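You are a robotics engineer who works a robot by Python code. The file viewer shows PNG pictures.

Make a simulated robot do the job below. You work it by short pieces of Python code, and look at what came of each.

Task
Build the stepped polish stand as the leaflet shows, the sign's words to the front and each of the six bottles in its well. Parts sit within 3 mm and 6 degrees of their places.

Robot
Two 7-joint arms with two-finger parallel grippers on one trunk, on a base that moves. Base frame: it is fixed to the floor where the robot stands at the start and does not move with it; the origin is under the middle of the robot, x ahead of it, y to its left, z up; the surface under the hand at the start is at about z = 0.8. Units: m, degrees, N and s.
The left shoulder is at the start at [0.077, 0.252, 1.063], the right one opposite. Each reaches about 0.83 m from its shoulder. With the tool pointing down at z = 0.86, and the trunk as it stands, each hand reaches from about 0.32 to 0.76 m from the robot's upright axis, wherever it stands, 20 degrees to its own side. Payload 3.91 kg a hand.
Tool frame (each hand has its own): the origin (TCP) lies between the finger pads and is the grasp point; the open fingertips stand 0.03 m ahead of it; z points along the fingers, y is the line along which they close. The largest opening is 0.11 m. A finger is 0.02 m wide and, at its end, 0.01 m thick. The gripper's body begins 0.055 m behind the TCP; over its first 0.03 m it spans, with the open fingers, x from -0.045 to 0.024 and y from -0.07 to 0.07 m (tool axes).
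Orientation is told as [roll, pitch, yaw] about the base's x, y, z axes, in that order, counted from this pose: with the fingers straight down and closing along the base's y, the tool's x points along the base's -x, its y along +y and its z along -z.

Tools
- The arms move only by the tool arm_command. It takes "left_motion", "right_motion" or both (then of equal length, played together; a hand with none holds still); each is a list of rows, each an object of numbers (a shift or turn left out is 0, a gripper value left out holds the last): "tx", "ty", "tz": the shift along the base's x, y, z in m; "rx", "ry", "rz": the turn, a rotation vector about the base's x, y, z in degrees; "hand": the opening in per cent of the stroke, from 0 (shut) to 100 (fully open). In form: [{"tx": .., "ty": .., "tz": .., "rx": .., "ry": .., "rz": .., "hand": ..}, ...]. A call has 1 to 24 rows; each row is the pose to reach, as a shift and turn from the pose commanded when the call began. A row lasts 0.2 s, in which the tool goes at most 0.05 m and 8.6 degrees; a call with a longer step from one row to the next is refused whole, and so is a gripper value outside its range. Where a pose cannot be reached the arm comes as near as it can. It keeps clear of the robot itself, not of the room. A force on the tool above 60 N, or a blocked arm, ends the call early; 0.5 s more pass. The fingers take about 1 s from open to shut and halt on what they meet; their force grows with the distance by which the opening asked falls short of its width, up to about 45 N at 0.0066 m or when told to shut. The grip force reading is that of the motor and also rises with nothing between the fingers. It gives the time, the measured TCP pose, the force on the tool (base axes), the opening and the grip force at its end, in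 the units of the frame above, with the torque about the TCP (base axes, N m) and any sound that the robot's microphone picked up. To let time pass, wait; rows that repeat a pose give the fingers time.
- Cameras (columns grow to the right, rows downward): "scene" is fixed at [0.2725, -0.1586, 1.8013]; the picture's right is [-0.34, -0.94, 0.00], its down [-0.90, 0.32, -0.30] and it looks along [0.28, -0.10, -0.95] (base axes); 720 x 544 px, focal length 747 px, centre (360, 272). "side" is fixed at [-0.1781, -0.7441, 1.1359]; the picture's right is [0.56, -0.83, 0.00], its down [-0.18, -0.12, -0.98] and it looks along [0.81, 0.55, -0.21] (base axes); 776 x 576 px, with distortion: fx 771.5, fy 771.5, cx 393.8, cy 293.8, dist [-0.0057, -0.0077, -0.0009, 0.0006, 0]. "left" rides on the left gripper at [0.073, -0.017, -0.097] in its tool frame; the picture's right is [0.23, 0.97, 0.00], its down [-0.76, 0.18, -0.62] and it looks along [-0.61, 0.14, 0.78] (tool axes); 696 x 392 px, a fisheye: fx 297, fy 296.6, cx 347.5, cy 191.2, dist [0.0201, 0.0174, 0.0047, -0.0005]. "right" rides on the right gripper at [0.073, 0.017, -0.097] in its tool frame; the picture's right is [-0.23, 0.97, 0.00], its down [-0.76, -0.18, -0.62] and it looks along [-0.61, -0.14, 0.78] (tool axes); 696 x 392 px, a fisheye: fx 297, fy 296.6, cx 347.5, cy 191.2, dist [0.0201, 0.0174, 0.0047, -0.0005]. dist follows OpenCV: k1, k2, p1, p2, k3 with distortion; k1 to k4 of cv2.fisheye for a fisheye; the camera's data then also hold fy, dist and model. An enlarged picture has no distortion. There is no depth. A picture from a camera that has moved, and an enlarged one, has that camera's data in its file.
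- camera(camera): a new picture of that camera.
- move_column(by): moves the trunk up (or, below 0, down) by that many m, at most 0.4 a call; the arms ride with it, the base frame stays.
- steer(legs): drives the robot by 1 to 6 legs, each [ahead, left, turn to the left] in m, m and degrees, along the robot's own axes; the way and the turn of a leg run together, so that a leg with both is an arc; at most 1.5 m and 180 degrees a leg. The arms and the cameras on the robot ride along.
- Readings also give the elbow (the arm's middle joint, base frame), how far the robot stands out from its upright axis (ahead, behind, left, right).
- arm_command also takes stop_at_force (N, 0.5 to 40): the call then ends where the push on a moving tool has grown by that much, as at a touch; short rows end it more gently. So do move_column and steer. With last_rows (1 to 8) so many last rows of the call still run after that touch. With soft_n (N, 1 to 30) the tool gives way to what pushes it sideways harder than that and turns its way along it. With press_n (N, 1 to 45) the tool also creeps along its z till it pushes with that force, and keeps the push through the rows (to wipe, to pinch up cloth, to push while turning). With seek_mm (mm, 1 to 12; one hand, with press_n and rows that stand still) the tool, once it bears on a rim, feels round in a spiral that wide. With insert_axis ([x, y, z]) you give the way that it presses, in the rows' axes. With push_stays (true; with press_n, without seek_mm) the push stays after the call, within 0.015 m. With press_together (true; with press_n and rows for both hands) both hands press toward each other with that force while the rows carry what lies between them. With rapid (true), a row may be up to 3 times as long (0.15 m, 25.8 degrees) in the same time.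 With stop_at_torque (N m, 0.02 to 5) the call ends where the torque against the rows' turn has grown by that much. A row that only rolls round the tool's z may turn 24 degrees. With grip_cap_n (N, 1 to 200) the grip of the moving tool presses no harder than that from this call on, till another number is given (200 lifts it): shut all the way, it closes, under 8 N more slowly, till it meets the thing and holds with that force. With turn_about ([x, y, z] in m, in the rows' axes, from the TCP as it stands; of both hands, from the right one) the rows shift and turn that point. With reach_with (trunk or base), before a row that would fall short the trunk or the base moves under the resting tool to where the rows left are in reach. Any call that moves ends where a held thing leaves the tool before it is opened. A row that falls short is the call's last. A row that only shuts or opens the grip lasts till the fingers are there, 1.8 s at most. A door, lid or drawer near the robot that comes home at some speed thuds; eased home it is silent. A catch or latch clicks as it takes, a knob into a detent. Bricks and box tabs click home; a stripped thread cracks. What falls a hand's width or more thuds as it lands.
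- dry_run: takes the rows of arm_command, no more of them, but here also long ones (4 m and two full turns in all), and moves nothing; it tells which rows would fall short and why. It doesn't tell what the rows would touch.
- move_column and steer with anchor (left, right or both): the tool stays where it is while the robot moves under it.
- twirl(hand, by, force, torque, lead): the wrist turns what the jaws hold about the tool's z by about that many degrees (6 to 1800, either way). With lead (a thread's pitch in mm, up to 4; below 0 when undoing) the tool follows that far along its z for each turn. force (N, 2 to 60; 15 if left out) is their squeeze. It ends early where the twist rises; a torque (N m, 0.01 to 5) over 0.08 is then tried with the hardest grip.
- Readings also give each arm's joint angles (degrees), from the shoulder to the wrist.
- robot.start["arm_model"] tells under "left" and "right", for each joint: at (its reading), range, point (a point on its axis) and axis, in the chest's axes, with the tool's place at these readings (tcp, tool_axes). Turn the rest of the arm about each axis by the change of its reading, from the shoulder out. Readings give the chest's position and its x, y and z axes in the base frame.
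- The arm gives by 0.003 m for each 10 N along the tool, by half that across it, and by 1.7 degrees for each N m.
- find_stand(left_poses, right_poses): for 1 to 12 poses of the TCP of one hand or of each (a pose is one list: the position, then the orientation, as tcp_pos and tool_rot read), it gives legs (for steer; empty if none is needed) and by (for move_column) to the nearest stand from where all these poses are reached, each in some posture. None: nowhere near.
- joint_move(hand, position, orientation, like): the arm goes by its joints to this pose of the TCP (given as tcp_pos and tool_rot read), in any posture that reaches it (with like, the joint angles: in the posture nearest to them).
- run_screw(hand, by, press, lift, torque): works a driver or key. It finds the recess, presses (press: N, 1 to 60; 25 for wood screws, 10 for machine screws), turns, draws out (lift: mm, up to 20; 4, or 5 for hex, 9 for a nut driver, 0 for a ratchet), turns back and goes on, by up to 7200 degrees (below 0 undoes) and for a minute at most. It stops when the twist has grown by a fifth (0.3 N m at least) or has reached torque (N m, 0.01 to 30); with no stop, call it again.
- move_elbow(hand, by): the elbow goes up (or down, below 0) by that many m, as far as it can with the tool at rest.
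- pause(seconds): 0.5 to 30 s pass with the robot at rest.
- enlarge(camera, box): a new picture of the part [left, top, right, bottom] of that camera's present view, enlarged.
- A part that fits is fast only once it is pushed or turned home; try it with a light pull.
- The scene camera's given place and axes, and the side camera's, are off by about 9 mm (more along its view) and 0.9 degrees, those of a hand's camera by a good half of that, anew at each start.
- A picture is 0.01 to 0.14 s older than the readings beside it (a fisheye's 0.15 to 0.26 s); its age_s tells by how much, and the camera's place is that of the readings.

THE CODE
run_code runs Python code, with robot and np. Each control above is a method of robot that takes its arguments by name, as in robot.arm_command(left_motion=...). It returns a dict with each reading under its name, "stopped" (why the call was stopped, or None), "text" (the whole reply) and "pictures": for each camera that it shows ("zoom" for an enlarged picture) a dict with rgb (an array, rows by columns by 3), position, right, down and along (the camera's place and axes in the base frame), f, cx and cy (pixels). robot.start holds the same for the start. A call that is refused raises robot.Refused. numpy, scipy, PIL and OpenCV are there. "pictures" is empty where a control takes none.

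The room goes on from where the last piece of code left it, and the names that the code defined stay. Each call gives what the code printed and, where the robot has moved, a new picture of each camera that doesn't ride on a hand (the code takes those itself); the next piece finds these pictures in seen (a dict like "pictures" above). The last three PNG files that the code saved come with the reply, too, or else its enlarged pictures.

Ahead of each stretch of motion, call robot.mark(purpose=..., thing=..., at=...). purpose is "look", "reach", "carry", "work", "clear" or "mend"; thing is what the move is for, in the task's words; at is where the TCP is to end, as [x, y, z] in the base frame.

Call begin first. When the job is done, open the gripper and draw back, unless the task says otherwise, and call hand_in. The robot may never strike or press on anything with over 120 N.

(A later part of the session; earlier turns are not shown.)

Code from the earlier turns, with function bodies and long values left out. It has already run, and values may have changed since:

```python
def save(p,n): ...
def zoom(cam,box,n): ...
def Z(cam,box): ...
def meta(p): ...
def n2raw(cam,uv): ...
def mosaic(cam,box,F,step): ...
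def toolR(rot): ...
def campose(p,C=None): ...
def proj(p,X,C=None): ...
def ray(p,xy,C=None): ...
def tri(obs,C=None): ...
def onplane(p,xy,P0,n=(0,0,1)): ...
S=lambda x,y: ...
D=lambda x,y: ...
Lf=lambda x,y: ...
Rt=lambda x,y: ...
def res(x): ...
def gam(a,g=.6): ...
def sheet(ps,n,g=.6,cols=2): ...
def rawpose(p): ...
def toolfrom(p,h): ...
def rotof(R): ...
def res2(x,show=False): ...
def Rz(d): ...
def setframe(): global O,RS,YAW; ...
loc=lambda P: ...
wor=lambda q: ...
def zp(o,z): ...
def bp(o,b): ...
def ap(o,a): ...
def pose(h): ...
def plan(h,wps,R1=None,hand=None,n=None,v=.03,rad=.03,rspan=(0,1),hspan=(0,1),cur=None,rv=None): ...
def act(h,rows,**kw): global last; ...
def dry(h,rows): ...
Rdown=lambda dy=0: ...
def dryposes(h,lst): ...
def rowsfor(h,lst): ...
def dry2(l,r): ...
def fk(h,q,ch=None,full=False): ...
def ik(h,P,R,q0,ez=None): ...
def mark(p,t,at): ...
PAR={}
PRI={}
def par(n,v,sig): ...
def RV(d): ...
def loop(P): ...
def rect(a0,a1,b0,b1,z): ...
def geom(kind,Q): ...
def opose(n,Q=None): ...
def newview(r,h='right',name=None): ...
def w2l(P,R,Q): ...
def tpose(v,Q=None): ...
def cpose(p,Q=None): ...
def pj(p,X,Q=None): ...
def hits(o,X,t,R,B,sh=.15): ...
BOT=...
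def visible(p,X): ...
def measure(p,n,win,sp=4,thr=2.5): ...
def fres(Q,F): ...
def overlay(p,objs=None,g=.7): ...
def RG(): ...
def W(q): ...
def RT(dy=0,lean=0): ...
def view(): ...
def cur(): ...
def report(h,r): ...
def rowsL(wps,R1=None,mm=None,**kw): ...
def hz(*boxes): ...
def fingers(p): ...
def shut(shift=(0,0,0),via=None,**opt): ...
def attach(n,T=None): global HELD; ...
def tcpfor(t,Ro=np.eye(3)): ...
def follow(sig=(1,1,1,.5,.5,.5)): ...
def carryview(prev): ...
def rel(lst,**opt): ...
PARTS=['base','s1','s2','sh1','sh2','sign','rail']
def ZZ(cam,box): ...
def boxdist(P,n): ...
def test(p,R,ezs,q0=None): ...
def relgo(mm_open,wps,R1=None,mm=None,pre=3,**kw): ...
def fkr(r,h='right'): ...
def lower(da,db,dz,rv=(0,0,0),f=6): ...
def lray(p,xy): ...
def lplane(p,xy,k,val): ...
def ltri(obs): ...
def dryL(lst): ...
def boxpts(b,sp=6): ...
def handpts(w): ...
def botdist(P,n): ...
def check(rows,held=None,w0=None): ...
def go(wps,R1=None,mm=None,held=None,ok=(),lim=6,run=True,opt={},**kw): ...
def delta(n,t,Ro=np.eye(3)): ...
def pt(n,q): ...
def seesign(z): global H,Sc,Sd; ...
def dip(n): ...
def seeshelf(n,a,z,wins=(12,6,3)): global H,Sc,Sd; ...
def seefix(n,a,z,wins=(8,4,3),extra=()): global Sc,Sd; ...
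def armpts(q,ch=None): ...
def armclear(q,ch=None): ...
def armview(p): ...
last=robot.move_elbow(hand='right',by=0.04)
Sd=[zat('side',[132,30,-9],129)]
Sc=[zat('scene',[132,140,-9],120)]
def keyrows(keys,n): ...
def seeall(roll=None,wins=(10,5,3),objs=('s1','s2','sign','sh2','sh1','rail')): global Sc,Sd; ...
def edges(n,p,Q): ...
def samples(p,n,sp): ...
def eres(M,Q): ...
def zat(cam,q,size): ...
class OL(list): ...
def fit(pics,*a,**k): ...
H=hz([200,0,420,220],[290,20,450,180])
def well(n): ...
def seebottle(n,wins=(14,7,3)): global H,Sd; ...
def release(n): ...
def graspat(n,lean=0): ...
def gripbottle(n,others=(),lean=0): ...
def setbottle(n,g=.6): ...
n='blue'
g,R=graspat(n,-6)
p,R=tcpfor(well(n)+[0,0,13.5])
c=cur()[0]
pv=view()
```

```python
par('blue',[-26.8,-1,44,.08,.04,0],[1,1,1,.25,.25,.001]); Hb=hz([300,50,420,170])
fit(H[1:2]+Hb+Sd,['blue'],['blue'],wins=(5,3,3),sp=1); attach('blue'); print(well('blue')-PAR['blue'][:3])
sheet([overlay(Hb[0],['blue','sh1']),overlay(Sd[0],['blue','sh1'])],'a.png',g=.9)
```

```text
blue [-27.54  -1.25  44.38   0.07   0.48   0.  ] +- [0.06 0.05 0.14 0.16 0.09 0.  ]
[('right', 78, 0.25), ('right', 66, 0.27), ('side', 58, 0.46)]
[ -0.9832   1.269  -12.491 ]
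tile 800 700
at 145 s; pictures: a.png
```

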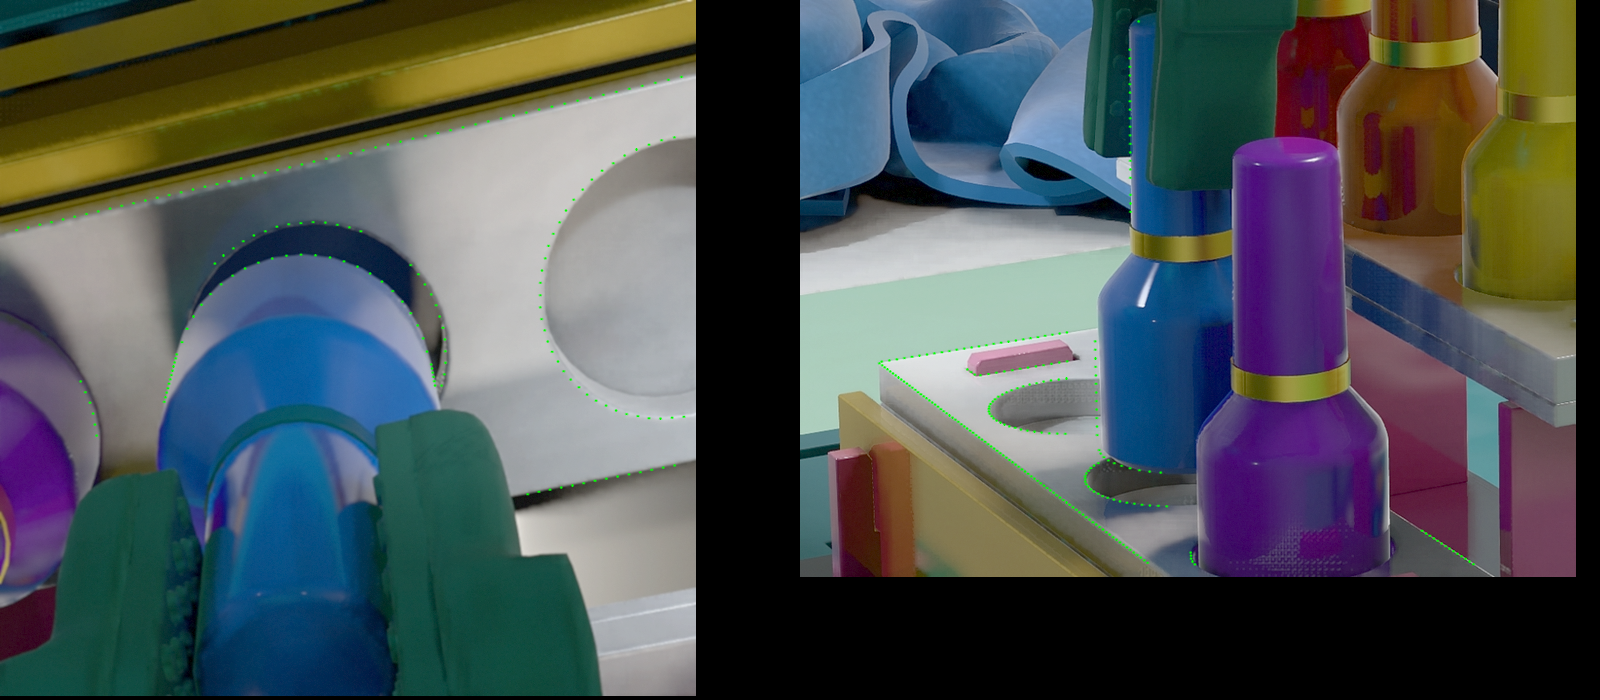

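```python
PAR['blue'][0]+=.5; attach('blue')
setbottle('blue',g=.65)
c=release('blue'); n='green'; g,R=graspat(n); mark('reach','green bottle',W(g))
pv=view(); go([[c[0],c[1],185],[-25,-125,180],[g[0],g[1],160],g],R,mm=38,rad=[.026,.05,.055],rspan=(.3,.7),hspan=(.2,.7),v=.034,ok=('blue','purple')); carryview(pv)
gripbottle(n)
p,R=tcpfor(well(n)+[0,0,14]); c=cur()[0]
mark('carry','green bottle',W(p-[0,0,14]))
pv=view(); go([[c[0],c[1],115],[-38,-130,220],[p[0]-6,p[1]+3,222],p],R,held=n,rad=[.035,.05,.028],v=.03,ok=('sh1',)); carryview(pv)
seebottle(n)
```

```text
t 146.6 stop stopped in row 7 (right hand): the force on the tool changed by as much as was asked; the commanded pose now lies on the row's line, as far along as the tool got loc [-28.24   0.47 111.29] rot [-0.23  5.98  0.01] F [ 0.1 -0.8  0. ] T [ 0.   -0.01  0.04] w 0.0178 g 26.8 q [139.4, 50.4, -97.7, 122.2, 108.2, -88.7, 94.9] el [0.3038, -0.4915, 1.1293] chest [0.0603, -0.0004, 1.075]
  >> right joints allow a turn about the tool's z of: [80.0, -270.0]
  >> stopped in row 7 (right hand): the force on the tool changed by as much as was asked; the commanded pose now lies on the row's line, as far along as the tool got
pred [-28.7757  -0.3962  31.3832   0.0227   0.4965   0.0138]
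blue [-29.21  -0.36  31.77  -0.5    0.01   0.01] +- [0.2  0.16 0.31 0.26 0.22 0.  ]
[('right', 21, 0.34), ('side', 31, 0.31)]
to well [0.6893 0.3804 0.1277]
tile 800 700
t 147.2 stop None loc [-28.24   0.47 111.29] rot [-0.23  5.98  0.01] F [0.5 0.9 0.1] T [0.01 0.01 0.  ] w 0.0335 g 0.0 q [139.4, 50.4, -97.7, 122.2, 108.2, -88.7, 94.9] el [0.3038, -0.4915, 1.1293] chest [0.0603, -0.0004, 1.075]
  >> right joints allow a turn about the tool's z of: [80.0, -270.0]
15 rows; hand {'sh2': 19.7, 'sign': 27.2, 'red': 18.4, 'yellow': 18.7, 'green': 9.1, 'purple': 6.0, 'orange': 17.7, 'blue': 6.2} held {}
t 150.6 stop None loc [  57.62 -235.52   60.89] rot [0.29 0.21 0.13] F [ 0.2  0.8 -0.2] T [-0.03  0.02 -0.03] w 0.0365 g 0.0 q [131.0, 88.5, -95.8, 119.2, 92.0, -92.4, 54.7] el [0.1139, -0.5829, 1.0681] chest [0.0599, 0.0005, 1.0756]
  >> right joints allow a turn about the tool's z of: [110.0, -220.0]
V68 [ 0.09  0.24  4.03 -0.    0.   -0.  ] +- [0.23 0.08 0.38 0.05 0.05 0.05]
[('right', 69, 0.4), ('right', 66, 0.3)]
off [-0.7295  0.1342 -2.7681]
t 152.0 stop None loc [  57.91 -236.46   60.85] rot [0.31 0.22 0.03] F [-0.4 -0.1 -0.2] T [-0.02  0.02  0.02] w 0.0174 g 25.4 q [131.0, 88.6, -95.8, 119.1, 92.0, -92.4, 54.6] el [0.1139, -0.5829, 1.0681] chest [0.0599, 0.0005, 1.0756]
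  >> right joints allow a turn about the tool's z of: [110.0, -220.0]
20 rows; hand {'sh2': 25.6, 'red': 24.6, 'blue': 18.6} held {'s2': 12.1, 'sh1': 6.0, 'sh2': 10.8, 'rail': 15.7, 'red': 18.5, 'purple': 24.1, 'blue': 14.9}
t 156.5 stop None loc [-28.6   47.79 127.13] rot [0.23 0.12 0.05] F [-0.2  0.5 -0.9] T [ 0.01  0.01 -0.01] w 0.0174 g 25.9 q [141.8, 41.6, -97.4, 119.3, 105.6, -87.7, 100.5] el [0.3329, -0.4523, 1.1493] chest [0.06, -0.0004, 1.0743]
  >> right joints allow a turn about the tool's z of: [70.0, -270.0]
pred [-29.3427  47.7378  43.0576  -0.115   -0.0733  -0.0295]
green [-29.24  48.13  43.67   0.19   0.18  -0.03] +- [0.13 0.13 0.24 0.44 0.21 0.  ]
[('right', 54, 0.51), ('side', 41, 0.33)]
to well [  0.9248  -1.2873 -11.7391]
tile 800 700
at 156 s; pictures: scene, side, a.png
```

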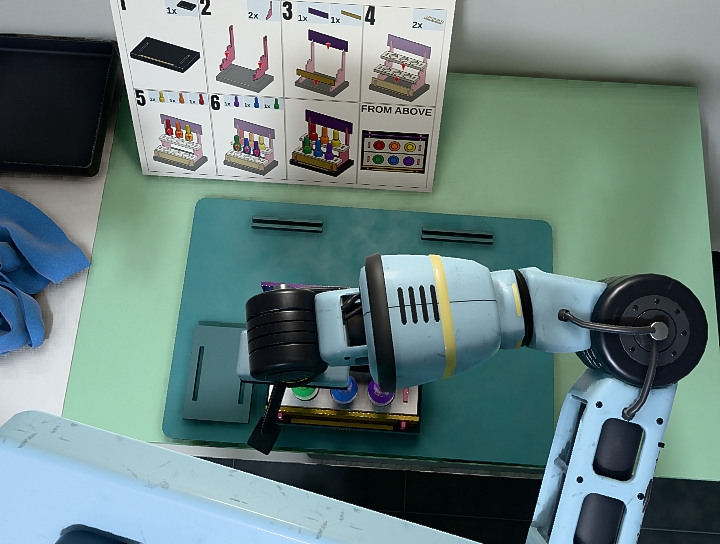

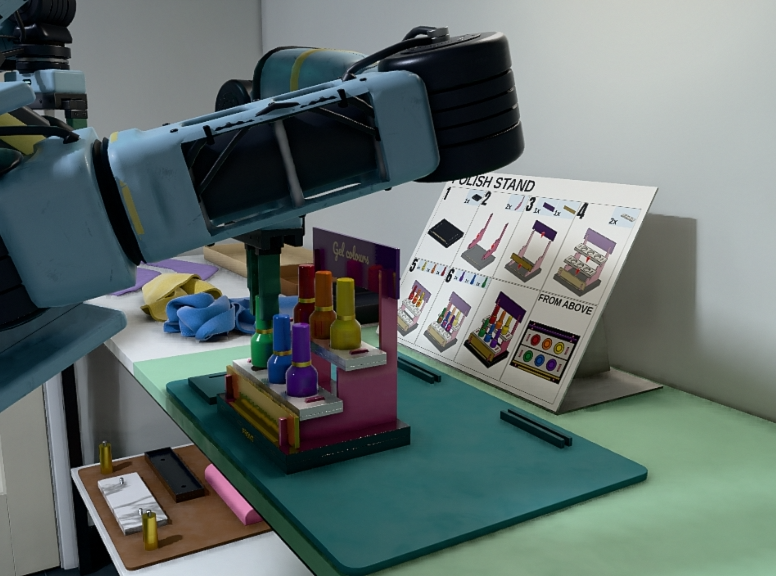

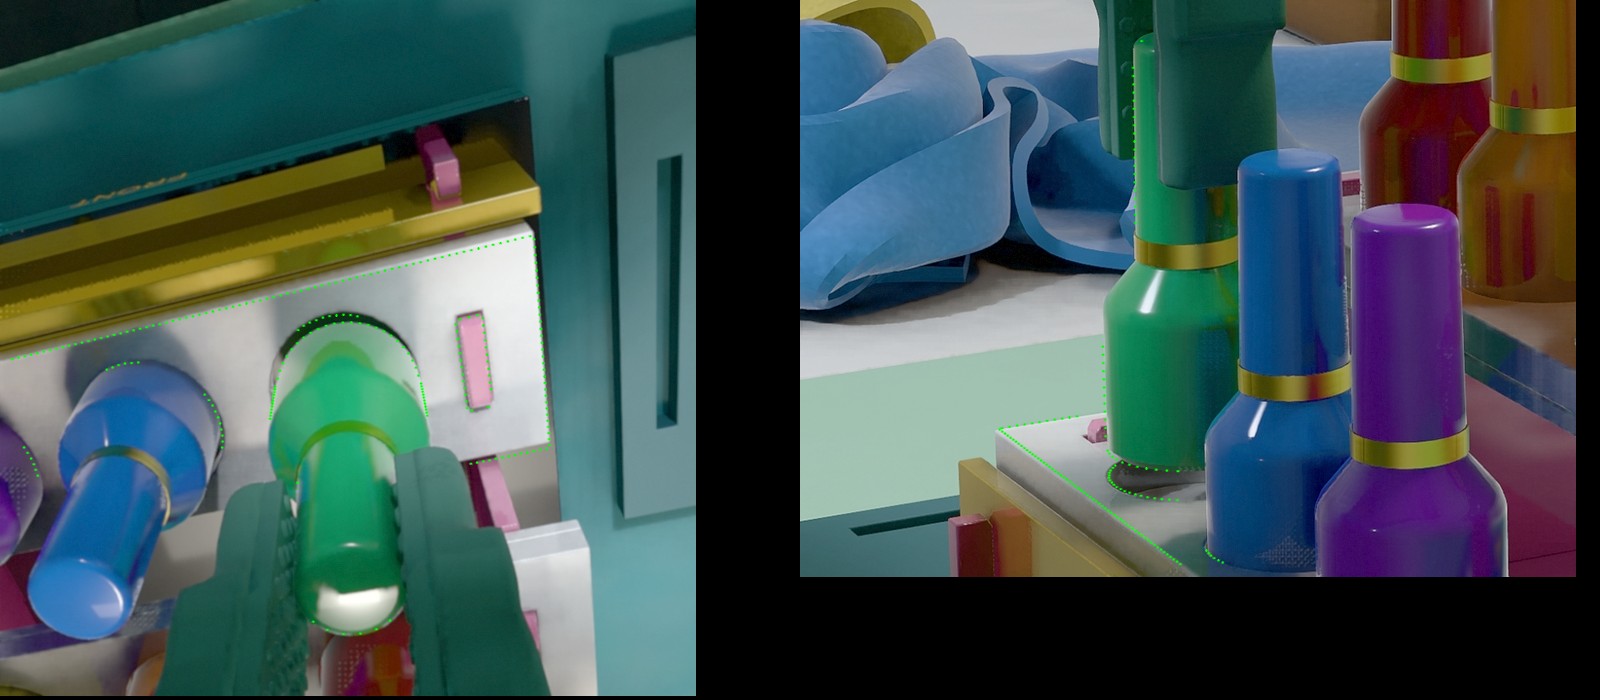

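```python
PAR['green'][:3]+=[.55,-.15,.6]; attach('green')
setbottle('green',g=.6)
```

```text
t 158.2 stop None loc [-28.34  46.74 114.61] rot [0.26 0.09 0.05] F [-0.6  0.5 -0.2] T [0.01 0.   0.  ] w 0.0174 g 26.5 q [140.5, 41.9, -98.1, 120.0, 103.9, -86.7, 100.8] el [0.3323, -0.4513, 1.1436] chest [0.0599, -0.0004, 1.0743]
  >> right joints allow a turn about the tool's z of: [70.0, -270.0]
pred [-27.9663  46.8556  31.9231   0.2178   0.1417  -0.0104]
green [-28.65  47.02  32.14   0.06  -0.08  -0.01] +- [0.18 0.14 0.31 0.29 0.21 0.  ]
[('right', 26, 0.26), ('side', 31, 0.32)]
to well [ 0.3421 -0.1698 -0.2128]
tile 800 700
at 158 s; pictures: scene, side, a.png
```

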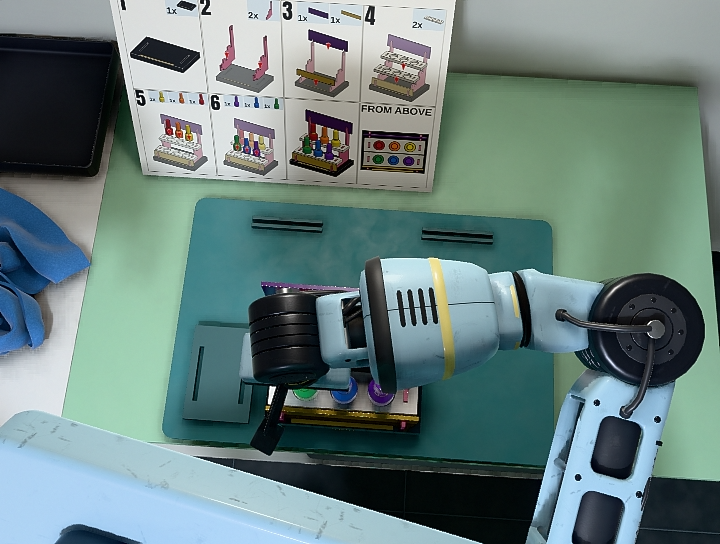

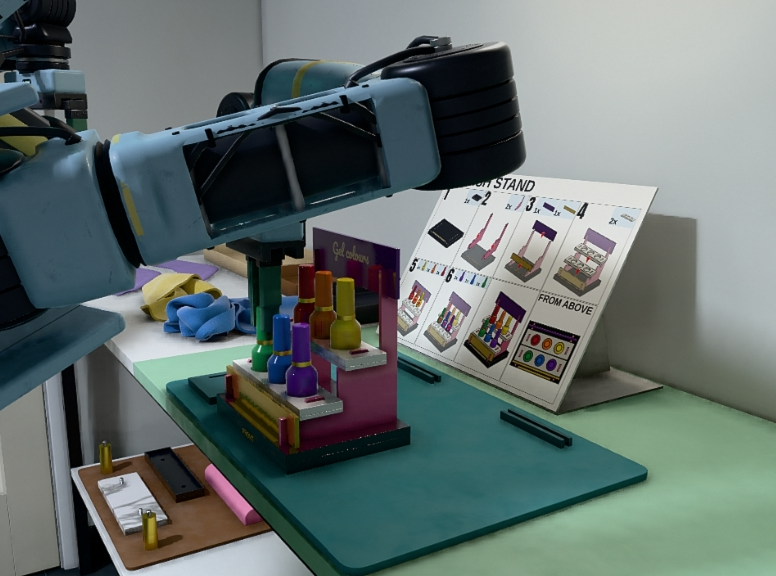

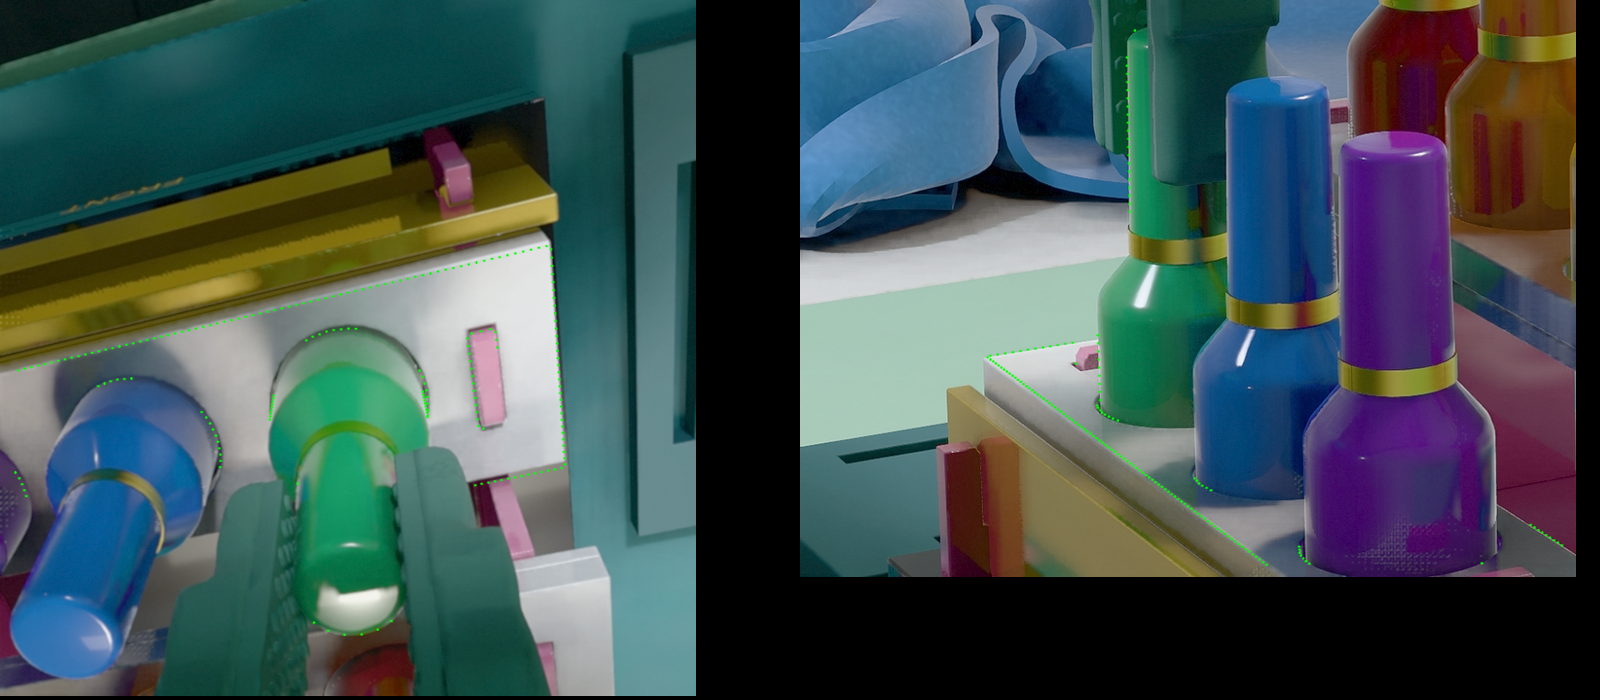

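```python
c=release('green'); end=[0,-235,270]; mark('clear','finished polish stand',W(end))
pv=view(); go([[c[0],c[1],150],[c[0]-8,c[1]-5,255],end],RT(),mm=110,rad=[.015,.06],hspan=(.45,1),v=.034,ok=('green','blue')); carryview(pv)
for m in PARTS[1:]: par(m,PAR[m],[1,1,1,1,1,.5])
for m in BOT: par(m,np.r_[PAR[m][:3],0,0,0],[1,1,1,1,1,.001])
par('base',np.zeros(6),[1,1,1,.1,.1,.5])
seeall(wins=(8,4,3),objs=PARTS)
Sd2=[zat('side',[22,0,120],129),zat('side',[-28,0,75],129)]; Sc2=[zat('scene',[0,0,90],160)]
fit(Sd2+Sc2+Sc,list(BOT),list(BOT),wins=(6,4,3),sp=1.5,quiet=True)
for m in BOT: print(m,(PAR[m][:3]-well(m)).round(2),PAR[m][3:5].round(2))
sheet([zat('scene',[10,0,90],230),zat('side',[0,0,85],360)],'a.png',g=.85)
```

```text
t 158.8 stop None loc [-28.53  46.66 113.99] rot [0.22 0.18 0.05] F [-0.3  0.4  0.4] T [ 0.03  0.   -0.02] w 0.0346 g 0.1 q [140.4, 41.9, -98.1, 120.0, 103.9, -86.7, 100.8] el [0.3323, -0.4513, 1.1436] chest [0.0599, -0.0004, 1.0743]
  >> right joints allow a turn about the tool's z of: [70.0, -270.0]
15 rows; hand {'s2': 23.5, 'sh2': 17.6, 'red': 24.3, 'green': 6.7, 'orange': 24.3, 'blue': 7.3} held {}
Traceback (most recent call last):
  File "code71", line 3, in <module>
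    pv=view(); go([[c[0],c[1],150],[c[0]-8,c[1]-5,255],end],RT(),mm=110,rad=[.015,.06],hspan=(.45,1),v=.034,ok=('green','blue')); carryview(pv)
               ~~^^^^^^^^^^^^^^^^^^^^^^^^^^^^^^^^^^^^^^^^^^^^^^^^^^^^^^^^^^^^^^^^^^^^^^^^^^^^^^^^^^^^^^^^^^^^^^^^^^^^^^^^^^^^^^^
  File "code31", line 36, in go
    assert d.startswith('every row'),d
           ~~~~~~~~~~~~^^^^^^^^^^^^^
AssertionError: right hand would fall short: row 13, 14, 15 (row 13: joint 1, 6 at its end (1 is at the shoulder); short by 0.025 m and 0.0 degrees; another posture of the arm reaches the last pose; with reach_with the robot looks for a place from which the rows are in reach)
at 159 s; pictures: scene, side
```

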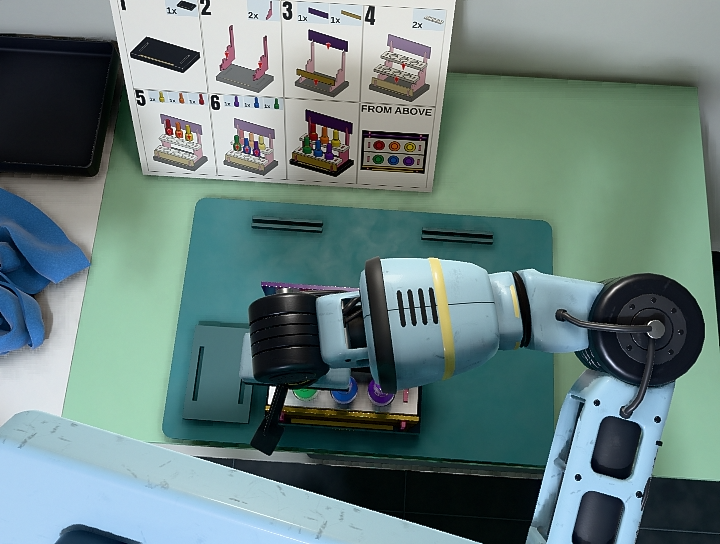

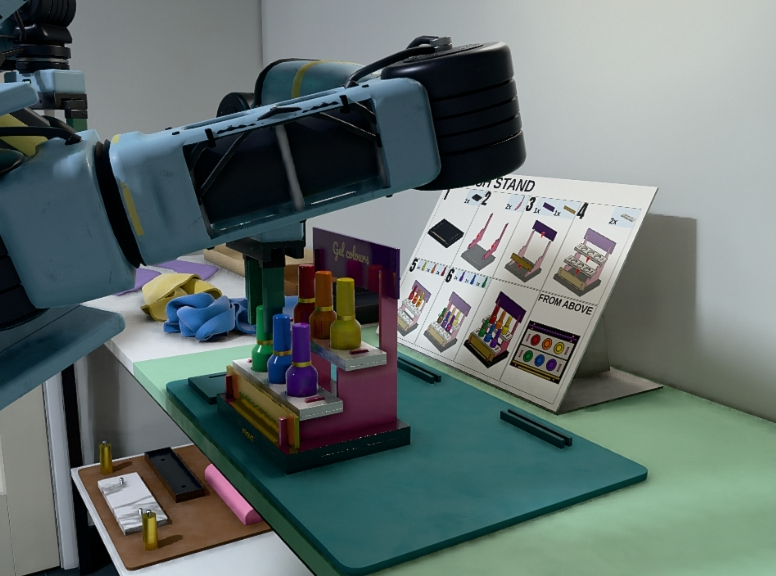

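```python
end=[50,-245,225]; mark('clear','finished polish stand',W(end))
pv=view(); go([[c[0],c[1],150],[c[0]-6,c[1]-3,232],[-25,-150,230],end],RT(),mm=110,rad=[.015,.05,.05],hspan=(.55,1),v=.034,ok=('green','blue')); carryview(pv)
for m in PARTS[1:]: par(m,PAR[m],[1,1,1,1,1,.5])
for m in BOT: par(m,np.r_[PAR[m][:3],0,0,0],[1,1,1,1,1,.001])
par('base',np.zeros(6),[1,1,1,.1,.1,.5])
seeall(wins=(8,4,3),objs=PARTS)
Sd2=[zat('side',[22,0,120],129),zat('side',[-28,0,75],129)]; Sc2=[zat('scene',[0,0,90],160)]
fit(Sd2+Sc2+Sc,list(BOT),list(BOT),wins=(6,4,3),sp=1.5,quiet=True)
for m in BOT: print(m,(PAR[m][:3]-well(m)).round(2),PAR[m][3:5].round(2))
sheet([zat('scene',[10,0,90],230),zat('side',[0,0,85],360)],'a.png',g=.85)
```

```text
16 rows; hand {'s2': 23.4, 'sh2': 17.6, 'red': 24.2, 'green': 6.7, 'orange': 24.2, 'blue': 7.2} held {}
t 162.5 stop None loc [  49.35 -244.48  221.67] rot [-0.01  0.15 -0.24] F [ 0.3 -0.2  0. ] T [ 0.   -0.01  0.02] w 0.1079 g 0.1 q [160.8, 82.8, -99.2, 111.7, 106.3, -115.1, 56.5] el [0.1373, -0.5796, 1.1049] chest [0.0599, -0.0001, 1.0764]
  >> right joints allow a turn about the tool's z of: [110.0, -220.0]
base [-0.09  0.03  0.12  0.03  0.01  0.02] +- [0.04 0.05 0.1  0.07 0.06 0.04]
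s1 [ -0.62 -76.67   0.52  -0.08   0.03  -0.07] +- [0.11 0.06 0.09 0.05 0.1  0.05]
s2 [-0.58 77.02  0.01 -0.19  0.4  -0.08] +- [0.15 0.11 0.38 0.12 0.25 0.05]
sh1 [-28.75   0.15  27.87  -0.    -0.25   0.09] +- [0.05 0.05 0.08 0.06 0.19 0.04]
sh2 [22.21  0.1  69.57 -0.09  0.2  -0.06] +- [0.07 0.05 0.21 0.15 0.18 0.05]
sign [ 56.31  -0.18 137.34  -0.11   0.15  -0.05] +- [0.12 0.08 0.44 0.2  0.06 0.07]
rail [-57.01   0.     2.58  -0.06   0.45  -0.05] +- [0.07 0.1  0.08 0.08 0.14 0.04]
[('side', 1, 0.0), ('side', 952, 0.25), ('scene', 430, 0.26), ('scene', 481, 0.24), ('scene', 675, 0.37), ('scene', 672, 0.41)]
red [ 0.26 -0.61  0.2 ] [ 0.07 -0.36]
yellow [0.72 0.18 0.23] [-0.14 -0.7 ]
green [ 0.07 -0.23  0.31] [-0.19  0.28]
purple [0.36 0.53 1.29] [-0.16  0.18]
orange [-1.09  0.41  0.32] [-0.05  0.5 ]
blue [-0.7  -0.63  0.57] [-0.07  0.42]
tile 800 600
at 162 s; pictures: scene, side, a.png
```

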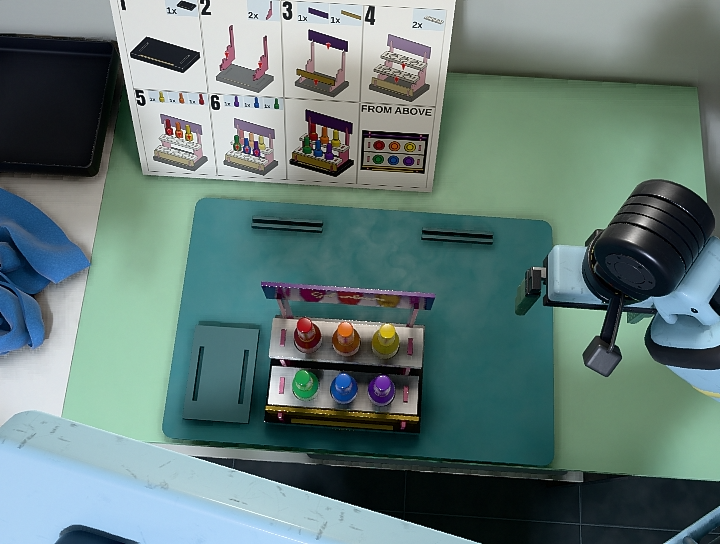

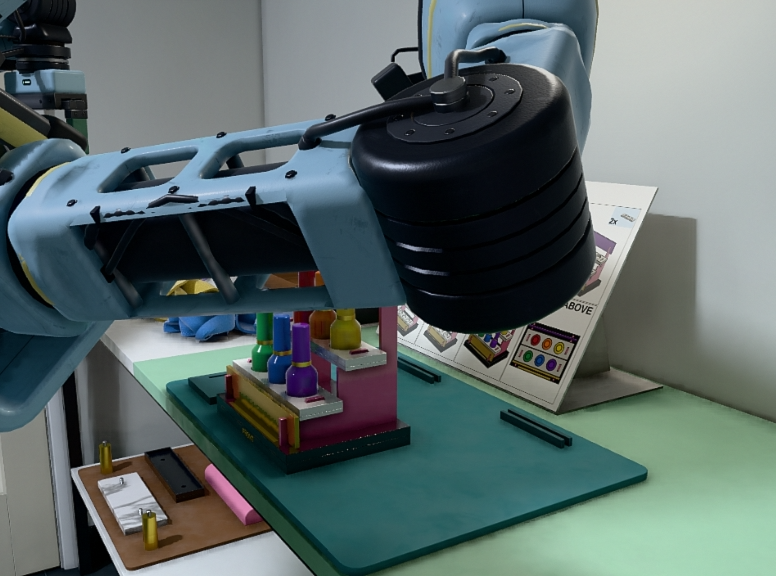

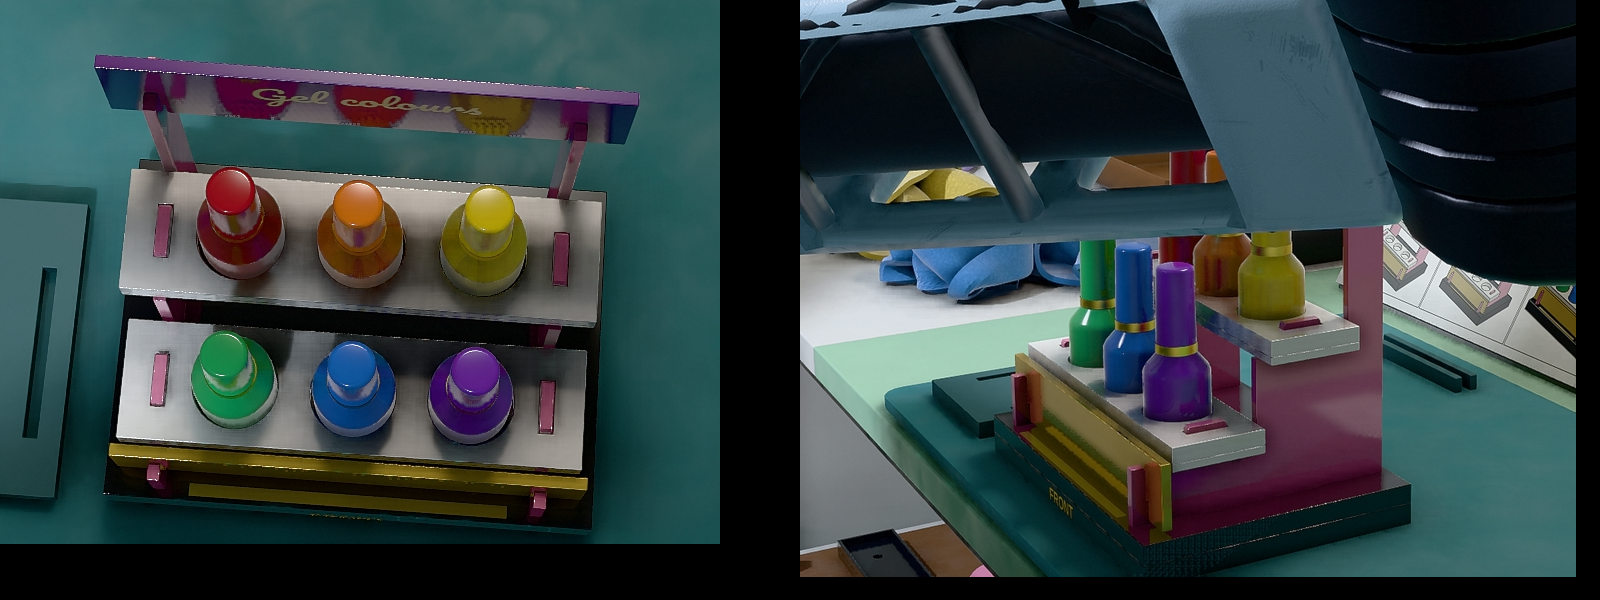

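Request:
hand_in()

```text
Handed in.
```

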